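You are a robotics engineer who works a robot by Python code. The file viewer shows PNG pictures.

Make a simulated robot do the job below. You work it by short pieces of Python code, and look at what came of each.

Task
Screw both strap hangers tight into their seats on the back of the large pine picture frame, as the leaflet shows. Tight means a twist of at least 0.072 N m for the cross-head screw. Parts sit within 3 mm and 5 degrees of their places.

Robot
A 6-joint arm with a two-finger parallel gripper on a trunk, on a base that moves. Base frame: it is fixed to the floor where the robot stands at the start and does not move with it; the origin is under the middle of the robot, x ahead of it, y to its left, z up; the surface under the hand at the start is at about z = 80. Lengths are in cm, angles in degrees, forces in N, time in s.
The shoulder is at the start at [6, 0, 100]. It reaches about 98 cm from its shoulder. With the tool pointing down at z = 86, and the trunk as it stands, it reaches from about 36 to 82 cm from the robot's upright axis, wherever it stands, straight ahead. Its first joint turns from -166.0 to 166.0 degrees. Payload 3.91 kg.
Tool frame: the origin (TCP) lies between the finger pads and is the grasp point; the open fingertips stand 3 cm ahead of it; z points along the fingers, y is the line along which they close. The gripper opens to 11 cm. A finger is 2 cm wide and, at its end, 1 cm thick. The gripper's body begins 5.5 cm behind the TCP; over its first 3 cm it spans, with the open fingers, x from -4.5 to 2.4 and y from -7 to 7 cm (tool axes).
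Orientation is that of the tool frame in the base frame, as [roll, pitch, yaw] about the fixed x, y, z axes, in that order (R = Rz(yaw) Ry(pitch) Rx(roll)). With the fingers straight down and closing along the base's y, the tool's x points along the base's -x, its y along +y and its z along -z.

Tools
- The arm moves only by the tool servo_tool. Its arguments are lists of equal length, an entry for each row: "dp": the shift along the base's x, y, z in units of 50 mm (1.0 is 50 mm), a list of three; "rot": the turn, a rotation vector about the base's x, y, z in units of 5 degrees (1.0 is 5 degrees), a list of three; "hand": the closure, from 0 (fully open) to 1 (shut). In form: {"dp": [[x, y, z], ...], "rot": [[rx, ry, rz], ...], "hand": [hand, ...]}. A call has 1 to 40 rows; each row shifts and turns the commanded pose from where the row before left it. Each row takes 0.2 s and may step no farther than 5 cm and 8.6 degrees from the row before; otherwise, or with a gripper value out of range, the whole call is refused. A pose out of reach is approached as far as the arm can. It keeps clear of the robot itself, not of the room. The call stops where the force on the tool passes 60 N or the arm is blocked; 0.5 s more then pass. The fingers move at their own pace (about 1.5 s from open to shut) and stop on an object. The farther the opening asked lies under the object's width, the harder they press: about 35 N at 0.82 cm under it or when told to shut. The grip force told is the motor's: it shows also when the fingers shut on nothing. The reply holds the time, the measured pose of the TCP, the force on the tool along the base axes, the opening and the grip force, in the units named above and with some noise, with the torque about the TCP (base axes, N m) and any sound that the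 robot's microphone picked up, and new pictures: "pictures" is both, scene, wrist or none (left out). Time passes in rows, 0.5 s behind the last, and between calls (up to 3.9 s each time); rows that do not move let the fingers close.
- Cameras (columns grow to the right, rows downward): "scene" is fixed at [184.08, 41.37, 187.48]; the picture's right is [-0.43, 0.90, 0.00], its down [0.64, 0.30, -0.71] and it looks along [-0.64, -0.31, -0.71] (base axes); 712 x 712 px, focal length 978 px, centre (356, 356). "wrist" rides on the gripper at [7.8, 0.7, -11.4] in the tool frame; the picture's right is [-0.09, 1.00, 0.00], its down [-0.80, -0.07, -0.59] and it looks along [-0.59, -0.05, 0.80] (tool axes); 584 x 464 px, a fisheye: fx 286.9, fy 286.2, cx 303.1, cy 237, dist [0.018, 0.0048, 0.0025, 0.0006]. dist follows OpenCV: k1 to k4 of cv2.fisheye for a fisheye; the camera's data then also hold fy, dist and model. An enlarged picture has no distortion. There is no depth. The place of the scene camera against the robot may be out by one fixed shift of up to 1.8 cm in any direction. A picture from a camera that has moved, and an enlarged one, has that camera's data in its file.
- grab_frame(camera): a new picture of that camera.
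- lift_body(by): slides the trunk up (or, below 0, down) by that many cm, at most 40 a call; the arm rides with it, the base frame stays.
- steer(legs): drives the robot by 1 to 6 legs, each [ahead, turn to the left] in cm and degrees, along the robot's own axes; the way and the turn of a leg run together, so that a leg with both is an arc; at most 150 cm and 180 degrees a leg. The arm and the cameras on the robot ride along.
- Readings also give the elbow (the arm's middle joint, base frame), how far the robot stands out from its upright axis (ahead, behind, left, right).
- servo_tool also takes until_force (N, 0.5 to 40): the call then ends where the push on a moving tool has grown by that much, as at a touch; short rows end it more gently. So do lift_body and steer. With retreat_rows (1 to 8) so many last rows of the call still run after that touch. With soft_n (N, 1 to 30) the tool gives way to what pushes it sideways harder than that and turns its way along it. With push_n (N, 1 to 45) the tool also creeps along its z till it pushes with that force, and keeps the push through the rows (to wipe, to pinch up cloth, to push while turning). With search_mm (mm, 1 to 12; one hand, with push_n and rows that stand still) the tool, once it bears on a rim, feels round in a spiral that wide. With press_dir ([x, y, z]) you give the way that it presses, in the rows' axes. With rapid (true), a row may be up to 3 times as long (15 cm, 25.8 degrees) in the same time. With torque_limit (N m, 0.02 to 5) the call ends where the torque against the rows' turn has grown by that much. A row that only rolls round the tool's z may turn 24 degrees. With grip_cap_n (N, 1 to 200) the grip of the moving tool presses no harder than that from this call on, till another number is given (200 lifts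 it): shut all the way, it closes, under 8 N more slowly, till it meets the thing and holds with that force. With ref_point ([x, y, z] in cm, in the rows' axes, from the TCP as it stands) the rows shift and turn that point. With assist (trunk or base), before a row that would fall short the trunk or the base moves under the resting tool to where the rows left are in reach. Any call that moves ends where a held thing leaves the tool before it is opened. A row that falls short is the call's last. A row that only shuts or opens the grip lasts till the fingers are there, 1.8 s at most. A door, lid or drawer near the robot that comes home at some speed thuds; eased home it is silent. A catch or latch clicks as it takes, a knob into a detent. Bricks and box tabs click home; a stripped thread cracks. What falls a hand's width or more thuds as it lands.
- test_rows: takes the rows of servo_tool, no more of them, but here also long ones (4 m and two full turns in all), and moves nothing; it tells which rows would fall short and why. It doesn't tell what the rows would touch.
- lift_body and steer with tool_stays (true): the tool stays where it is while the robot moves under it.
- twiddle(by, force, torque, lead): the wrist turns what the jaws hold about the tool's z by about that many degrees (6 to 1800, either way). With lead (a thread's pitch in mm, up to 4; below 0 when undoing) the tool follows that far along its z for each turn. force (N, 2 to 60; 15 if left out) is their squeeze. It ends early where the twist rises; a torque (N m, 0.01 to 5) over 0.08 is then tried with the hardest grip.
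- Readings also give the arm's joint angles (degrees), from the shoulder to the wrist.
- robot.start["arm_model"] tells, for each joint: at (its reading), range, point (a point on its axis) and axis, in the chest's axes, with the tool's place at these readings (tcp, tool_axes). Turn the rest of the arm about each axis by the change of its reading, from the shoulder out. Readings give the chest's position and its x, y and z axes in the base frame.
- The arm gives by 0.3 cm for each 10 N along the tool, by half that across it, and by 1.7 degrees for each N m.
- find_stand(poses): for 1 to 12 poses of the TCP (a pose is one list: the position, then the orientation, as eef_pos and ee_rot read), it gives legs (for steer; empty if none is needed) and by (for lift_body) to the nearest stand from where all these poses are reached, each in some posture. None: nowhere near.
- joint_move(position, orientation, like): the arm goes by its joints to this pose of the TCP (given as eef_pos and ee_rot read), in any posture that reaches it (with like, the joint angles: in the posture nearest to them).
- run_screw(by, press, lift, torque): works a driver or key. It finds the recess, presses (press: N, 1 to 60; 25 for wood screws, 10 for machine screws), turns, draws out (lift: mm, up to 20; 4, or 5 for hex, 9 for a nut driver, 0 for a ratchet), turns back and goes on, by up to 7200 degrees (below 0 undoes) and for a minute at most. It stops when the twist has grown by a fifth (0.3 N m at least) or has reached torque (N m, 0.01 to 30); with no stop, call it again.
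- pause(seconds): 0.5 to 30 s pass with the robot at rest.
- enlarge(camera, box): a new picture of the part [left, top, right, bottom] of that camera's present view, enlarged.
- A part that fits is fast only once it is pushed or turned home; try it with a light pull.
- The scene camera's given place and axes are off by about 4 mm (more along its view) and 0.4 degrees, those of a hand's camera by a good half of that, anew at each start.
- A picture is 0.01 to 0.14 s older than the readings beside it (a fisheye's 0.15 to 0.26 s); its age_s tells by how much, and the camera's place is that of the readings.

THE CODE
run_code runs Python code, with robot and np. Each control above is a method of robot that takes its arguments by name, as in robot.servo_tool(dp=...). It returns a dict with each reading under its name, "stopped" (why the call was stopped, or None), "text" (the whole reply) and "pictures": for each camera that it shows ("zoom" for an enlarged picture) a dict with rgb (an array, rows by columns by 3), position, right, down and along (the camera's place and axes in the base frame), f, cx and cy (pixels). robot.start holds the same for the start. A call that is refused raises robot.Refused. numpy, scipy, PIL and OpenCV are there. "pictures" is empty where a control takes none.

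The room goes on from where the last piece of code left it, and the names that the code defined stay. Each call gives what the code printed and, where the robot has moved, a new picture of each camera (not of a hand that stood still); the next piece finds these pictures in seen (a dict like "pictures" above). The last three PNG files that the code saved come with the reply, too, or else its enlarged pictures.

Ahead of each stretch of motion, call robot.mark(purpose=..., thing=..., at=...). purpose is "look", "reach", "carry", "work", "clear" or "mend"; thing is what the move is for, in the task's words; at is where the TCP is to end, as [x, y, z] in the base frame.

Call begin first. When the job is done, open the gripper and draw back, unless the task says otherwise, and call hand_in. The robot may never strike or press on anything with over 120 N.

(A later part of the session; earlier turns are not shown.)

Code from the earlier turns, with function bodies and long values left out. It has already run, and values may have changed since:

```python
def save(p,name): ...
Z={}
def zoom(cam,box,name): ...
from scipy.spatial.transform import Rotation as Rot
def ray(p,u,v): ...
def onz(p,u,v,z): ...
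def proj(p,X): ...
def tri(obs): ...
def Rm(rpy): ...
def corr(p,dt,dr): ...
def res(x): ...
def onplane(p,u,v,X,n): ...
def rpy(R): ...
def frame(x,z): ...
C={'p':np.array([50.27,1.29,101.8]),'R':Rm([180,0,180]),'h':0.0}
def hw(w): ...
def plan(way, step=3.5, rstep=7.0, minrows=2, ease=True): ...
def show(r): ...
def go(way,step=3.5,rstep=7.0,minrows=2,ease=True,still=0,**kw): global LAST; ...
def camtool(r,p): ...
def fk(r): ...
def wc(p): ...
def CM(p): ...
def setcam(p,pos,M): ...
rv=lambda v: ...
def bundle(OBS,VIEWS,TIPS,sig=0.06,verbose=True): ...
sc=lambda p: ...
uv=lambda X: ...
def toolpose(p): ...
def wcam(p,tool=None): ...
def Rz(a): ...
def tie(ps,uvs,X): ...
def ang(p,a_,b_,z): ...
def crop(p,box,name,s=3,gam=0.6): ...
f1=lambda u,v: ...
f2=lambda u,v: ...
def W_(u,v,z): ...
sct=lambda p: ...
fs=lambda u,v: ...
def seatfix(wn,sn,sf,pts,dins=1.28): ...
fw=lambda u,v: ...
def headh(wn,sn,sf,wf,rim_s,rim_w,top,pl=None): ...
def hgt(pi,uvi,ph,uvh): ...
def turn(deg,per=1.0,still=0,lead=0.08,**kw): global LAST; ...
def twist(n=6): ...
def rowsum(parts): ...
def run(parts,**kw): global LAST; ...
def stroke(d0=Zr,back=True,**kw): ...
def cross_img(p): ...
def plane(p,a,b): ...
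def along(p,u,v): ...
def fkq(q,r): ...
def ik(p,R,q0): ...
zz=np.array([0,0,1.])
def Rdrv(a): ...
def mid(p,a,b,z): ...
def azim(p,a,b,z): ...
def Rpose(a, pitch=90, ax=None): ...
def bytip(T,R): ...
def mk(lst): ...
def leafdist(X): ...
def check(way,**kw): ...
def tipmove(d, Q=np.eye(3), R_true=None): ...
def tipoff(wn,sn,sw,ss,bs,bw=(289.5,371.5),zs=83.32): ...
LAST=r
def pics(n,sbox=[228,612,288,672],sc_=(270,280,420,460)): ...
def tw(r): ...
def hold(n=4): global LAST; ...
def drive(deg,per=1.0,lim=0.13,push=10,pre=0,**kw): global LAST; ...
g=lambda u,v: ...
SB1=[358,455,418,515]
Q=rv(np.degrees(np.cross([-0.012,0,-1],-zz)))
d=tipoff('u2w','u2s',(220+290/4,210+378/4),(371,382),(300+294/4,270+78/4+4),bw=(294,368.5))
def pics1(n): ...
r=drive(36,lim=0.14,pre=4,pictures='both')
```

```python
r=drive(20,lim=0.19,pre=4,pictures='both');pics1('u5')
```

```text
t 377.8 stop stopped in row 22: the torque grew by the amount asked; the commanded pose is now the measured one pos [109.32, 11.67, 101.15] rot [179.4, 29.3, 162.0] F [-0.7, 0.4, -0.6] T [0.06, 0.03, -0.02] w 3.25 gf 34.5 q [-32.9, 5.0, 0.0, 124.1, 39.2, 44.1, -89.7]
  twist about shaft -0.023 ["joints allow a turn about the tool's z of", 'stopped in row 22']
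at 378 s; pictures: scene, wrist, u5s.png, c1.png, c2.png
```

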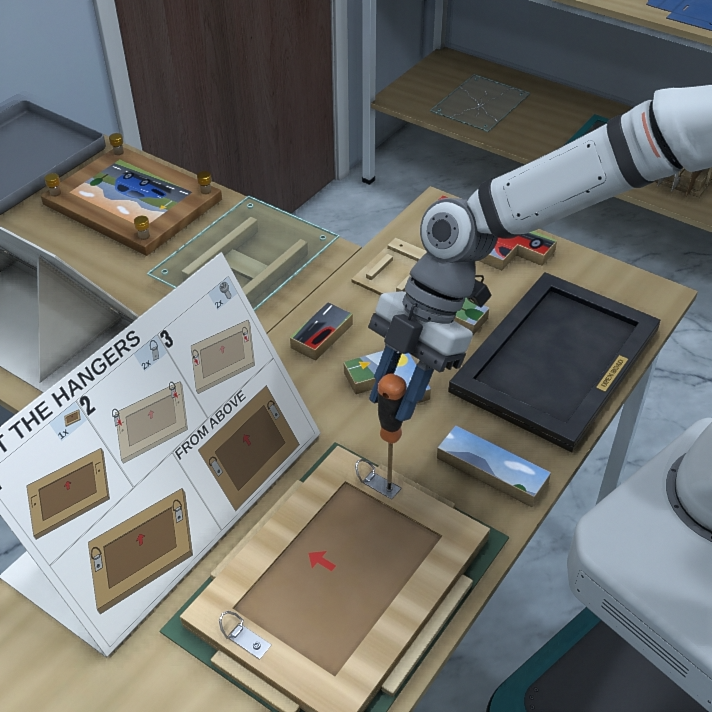

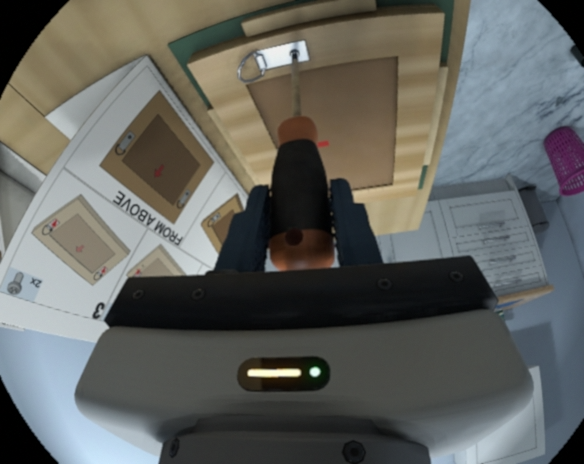

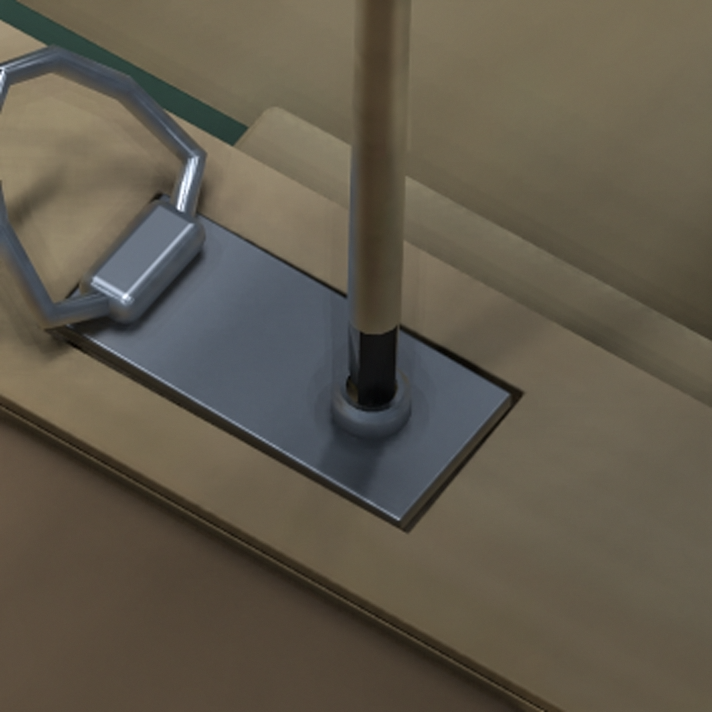

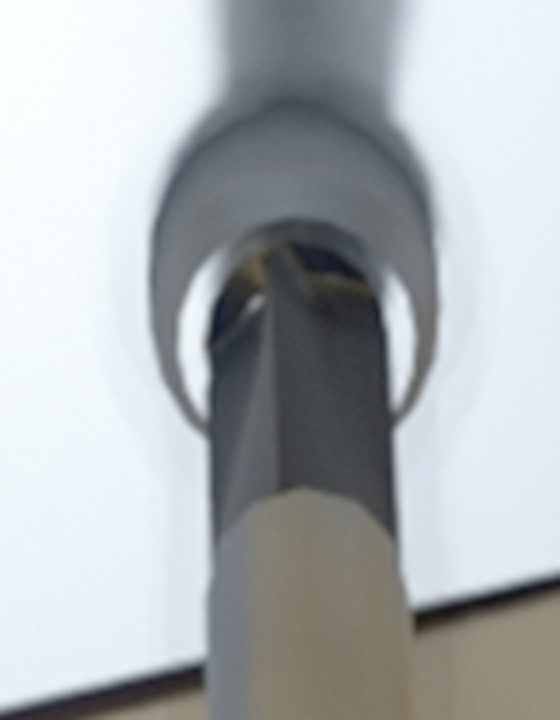

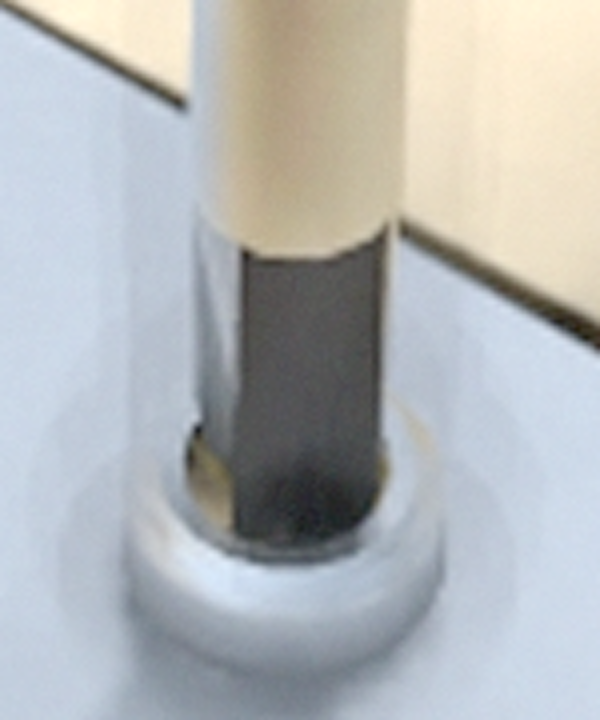

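```python
tp,Rt=toolpose(Z['u5w'])
C['R']=Rot.from_matrix([Rm(r['ee_rot']),Rt]).mean().as_matrix();C['p']=(np.array(r['eef_pos'])+tp)/2
RG=Rm([180,-58.05,-82.9]);PG=np.array([150.5,-4.2,82.6])
robot.mark(purpose='carry',thing='screwdriver',at=PG.tolist())
r=go([tipmove([0,0,0.8],rv([0,0,0.7]))],step=0.25,ease=False)
way=[tipmove([0,0,2.0])]+mk([(W_(72,-18,88),Rpose(-183)),(W_(92,-18,88),Rpose(-148,86)),(W_(100,-20.5,88.5),Rpose(-121,68)),(W_(106,-27,88),Rpose(-101,42)),(W_(110,-36.5,86.5),Rpose(-87,16))])+[(PG+[0,0,3],RG,1.0),(PG+[0,0,0.8],RG,1.0)]
check(way,step=3,rstep=6.5)
```

```text
t 379.0 stop None pos [109.28, 11.87, 101.99] rot [179.8, 29.6, 162.8] F [0.2, -0.1, -0.3] T [-0.02, -0.02, 0.01] w 3.25 gf 34.7 q [-32.8, 4.0, 0.0, 123.9, 39.0, 44.9, -89.8]
  err [ 0.001  0.213 -0.006] [-0.401 -0.148 -0.131]
(np.float64(15.4), np.float64(85.3), [-33.0, 4.0, 0.0, 123.0, 38.0, 47.0, -88.0], 0.0)
(np.float64(16.7), np.float64(88.2), [-40.0, 8.0, 0.0, 113.0, 34.0, 53.0, -87.0], 0.0)
(np.float64(16.9), np.float64(88.5), [-49.0, 16.0, 0.0, 100.0, 31.0, 59.0, -89.0], 0.0)
(np.float64(16.8), np.float64(88.5), [-56.0, 27.0, 0.0, 84.0, 28.0, 67.0, -91.0], 0.0)
(np.float64(16.3), np.float64(88.5), [-63.0, 37.0, 0.0, 65.0, 21.0, 77.0, -93.0], 0.0)
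(np.float64(15.2), np.float64(88.9), [-70.0, 48.0, 0.0, 45.0, 10.0, 88.0, -98.0], 0.0)
(np.float64(12.1), np.float64(88.5), [-76.0, 52.0, 0.0, 40.0, -3.0, 86.0, -104.0], 0.0)
(np.float64(9.7), np.float64(88.5), [-81.0, 52.0, 0.0, 46.0, -18.0, 76.0, -107.0], 0.0)
(np.float64(6.2), np.float64(87.3), [-82.0, 50.0, 0.0, 62.0, -38.0, 55.0, -100.0], 0.0)
(np.float64(7.9), np.float64(85.8), [-81.0, 53.0, 0.0, 70.0, -65.0, 42.0, -81.0], 0.0)
(np.float64(3.2), np.float64(82.4), [-78.0, 61.0, 0.0, 69.0, -87.0, 39.0, -64.0], 0.0)
(np.float64(2.8), np.float64(81.5), [-78.0, 62.0, 0.0, 69.0, -88.0, 39.0, -63.0], 0.0)
32 every row is in reach
at 379 s; pictures: scene, wrist
```

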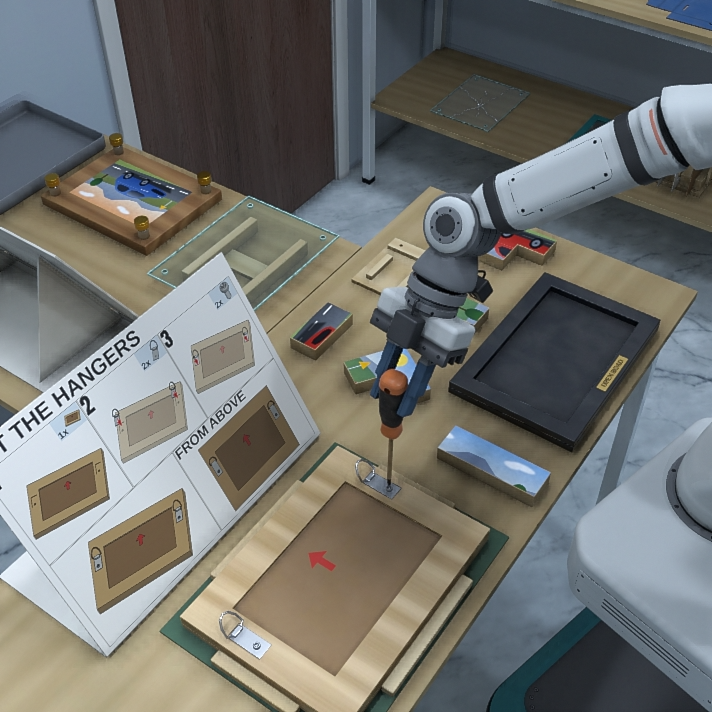

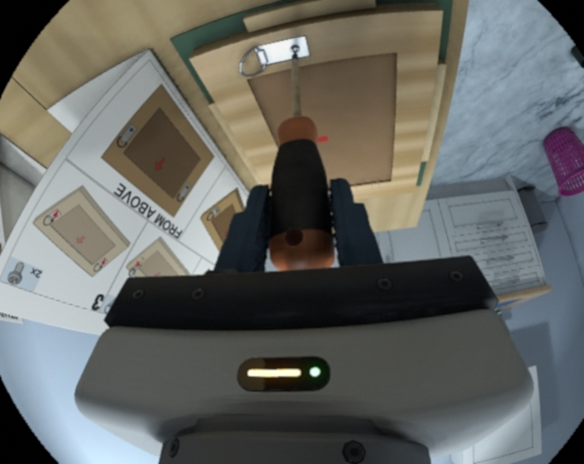

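```python
r=go(way,step=3,rstep=6.5,pictures='both')
zoom('wrist',[200,20,400,260],'v1')
r=go([(C['p']+[0,0,-1.2],C['R'],1.0)],step=0.2,ease=False,until_force=2.5,pictures='both')
zoom('wrist',[200,20,400,260],'v2');zoom('scene',[0,600,150,712],'v3');
```

```text
t 385.7 stop None pos [150.52, -4.29, 83.55] rot [180.0, -57.7, -82.8] F [0.3, 0.1, -0.6] T [0.05, 0.01, 0.01] w 3.28 gf 34.1 q [-77.8, 61.7, 0.0, 68.9, -87.1, 38.4, -63.8]
  err [ 0.02 -0.09  0.15] [0.347 0.044 0.1  ]
t 387.6 stop stopped in row 7: the force on the tool changed by as much as was asked; the commanded pose now lies on the row's line, as far along as the tool got pos [150.64, -4.17, 82.68] rot [179.9, -57.7, -82.8] F [-0.4, -0.2, -0.3] T [0.08, 0.0, 0.0] w 3.28 gf 34.4 q [-77.8, 62.6, 0.0, 68.3, -87.4, 38.4, -63.3]
clock: 387.6
eef_pos: [150.64, -4.17, 82.68]
ee_rot: [179.9, -57.7, -82.8]
ft_force: [-0.4, -0.2, -0.3]
ft_torque: [0.08, 0.0, 0.0]
grip_width: 3.28
grip_force: 34.4
joint angles: [-77.8, 62.6, 0.0, 68.3, -87.4, 38.4, -63.3]
elbow: [123.46, 30.83, 115.44]
joints allow a turn about the tool's z of: [230.0, -110.0]
trunk travel left (down, up): [-42.5, 18.5]
robot x, y, heading: [95.77, 57.89, -113.6]
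stands out: [39.1, 26.0, 78.8, 26.3]
chest position: [95.71, 57.75, 100.03]
chest axes: [[-0.3964, -0.9181, -0.0001], [0.9181, -0.3964, -0.0002], [0.0002, -0.0002, 1.0]]
stopped in row 7: the force on the tool changed by as much as was asked; the commanded pose now lies on the row's line, as far along as the tool got
  err [0. 0. 0.] [0. 0. 0.]
at 388 s; pictures: scene, wrist, v1.png, v2.png, v3.png
```

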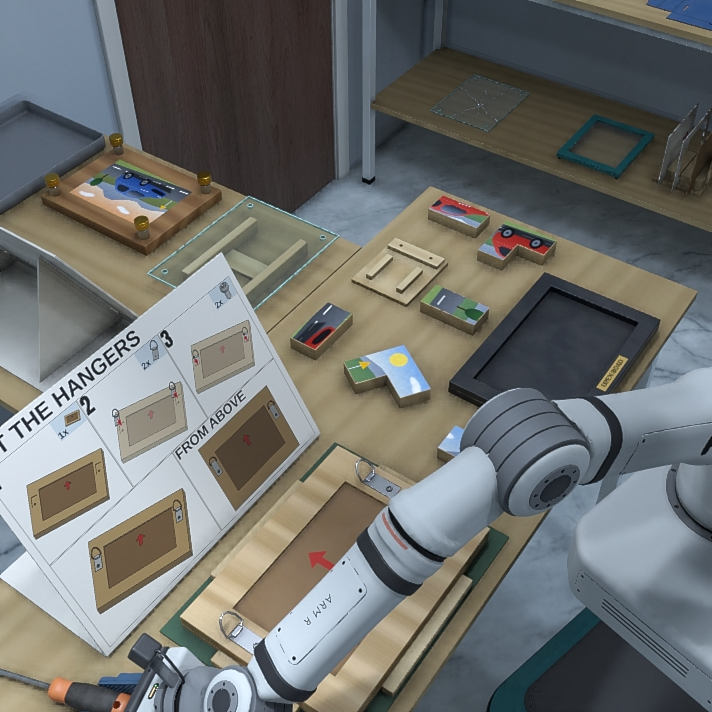

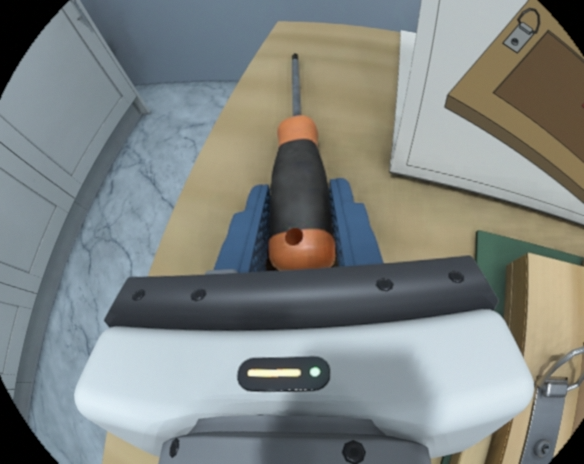

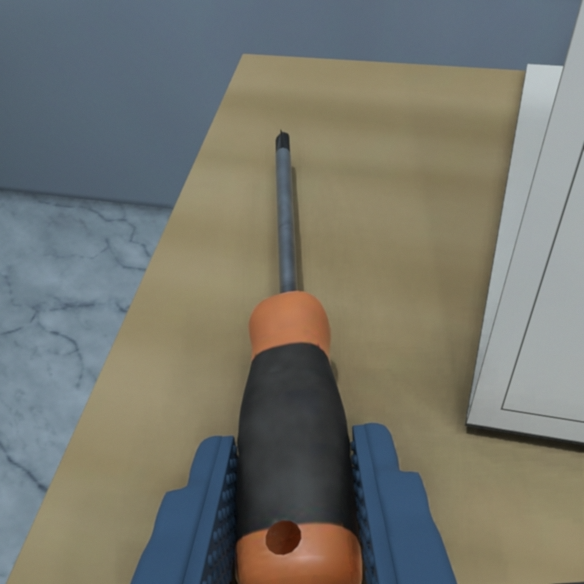

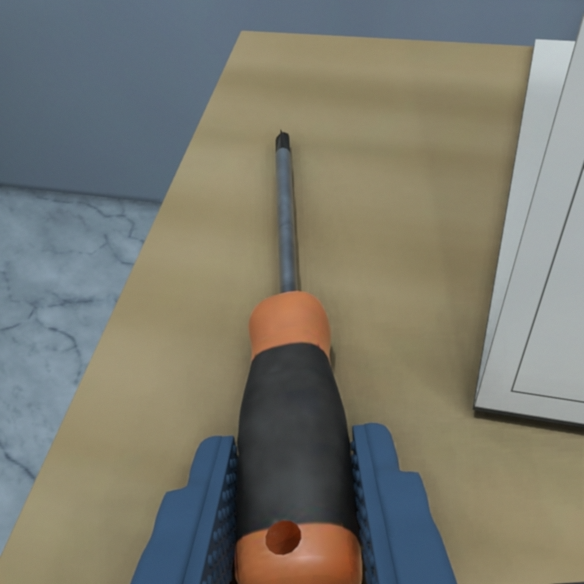

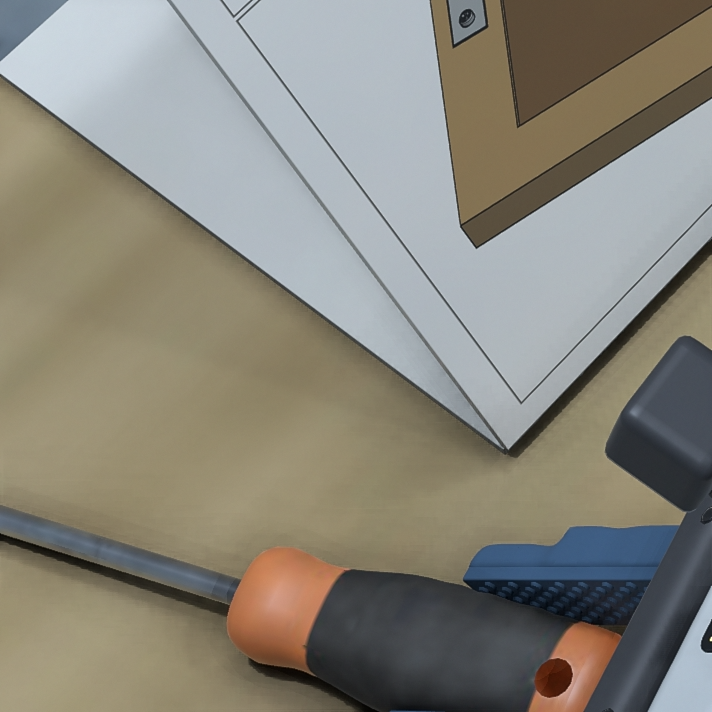

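```python
endp=W_(104,-4,99)
robot.mark(purpose='clear',thing='screwdriver',at=endp.tolist())
r=go([(C['p'],C['R'],hw(4.8))],minrows=1,still=1)
way=[(C['p']+[-0.3,1.5,3.5],C['R'],hw(4.8)),(C['p']+[0,7,9],C['R'],hw(7)),(endp,C['R'],0.0)]
print(robot.test_rows(**plan(way,step=3))['text'])
r=go(way,step=3,still=3,pictures='both')
zoom('scene',[350,450,410,510],'f1');zoom('scene',[215,600,285,670],'f2');zoom('scene',[0,400,520,712],'f3');
```

```text
t 388.4 stop None pos [150.64, -4.18, 82.66] rot [179.8, -57.6, -82.7] F [0.2, 0.2, -0.1] T [0.03, 0.02, -0.01] w 4.76 gf 0.1 q [-77.8, 62.6, 0.0, 68.3, -87.3, 38.4, -63.4]
  err [ 0.   -0.01 -0.02] [0.092 0.066 0.016]
every row is in reach
t 391.5 stop None pos [151.56, 18.85, 99.04] rot [-179.7, -57.8, -82.8] F [-0.4, -0.6, 0.5] T [0.01, -0.01, -0.02] w 10.82 gf 0.1 q [-97.2, 36.5, 0.0, 91.7, -74.9, 53.4, -63.4]
  err [-0.227 -0.096  0.04 ] [-0.072 -0.224  0.338]
at 392 s; pictures: scene, wrist, f1.png, f2.png, f3.png
```

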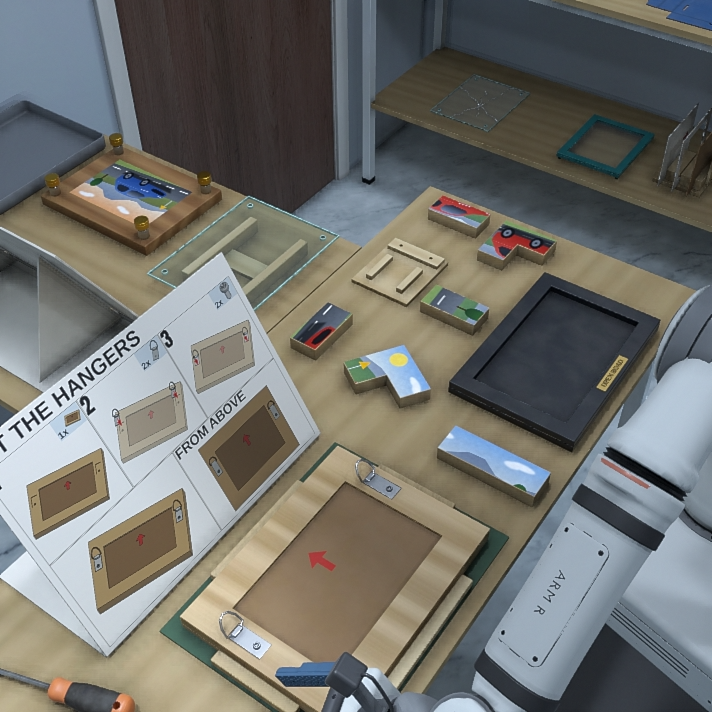

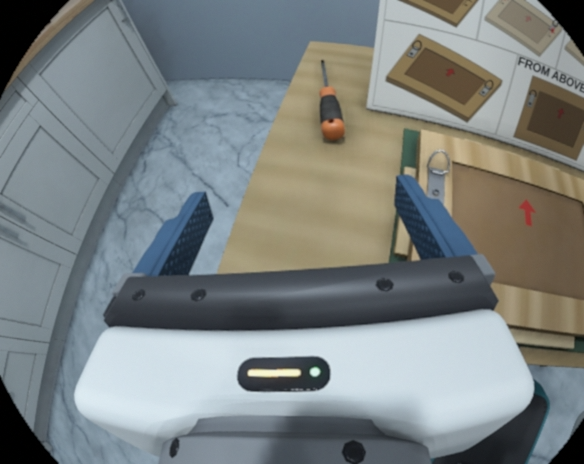

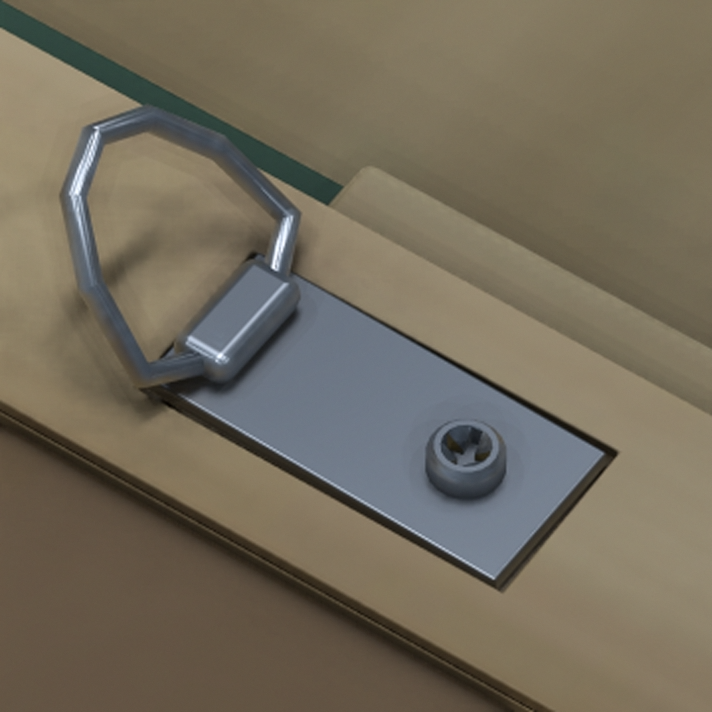

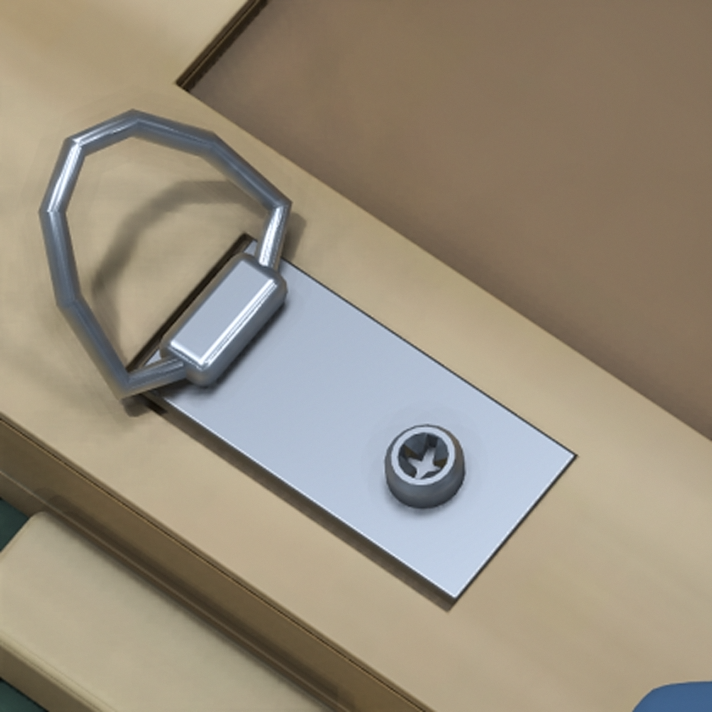

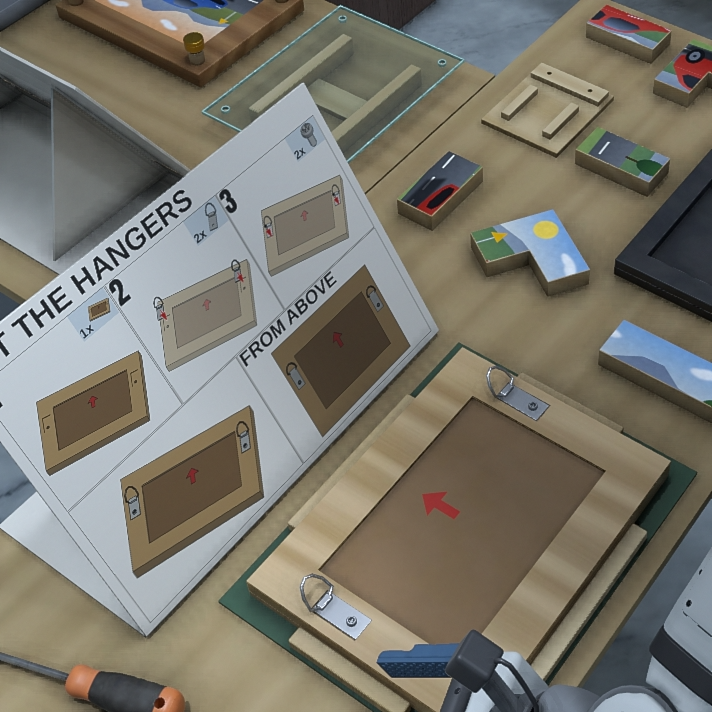

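Request:
hand_in()

```text
Handed in.
```

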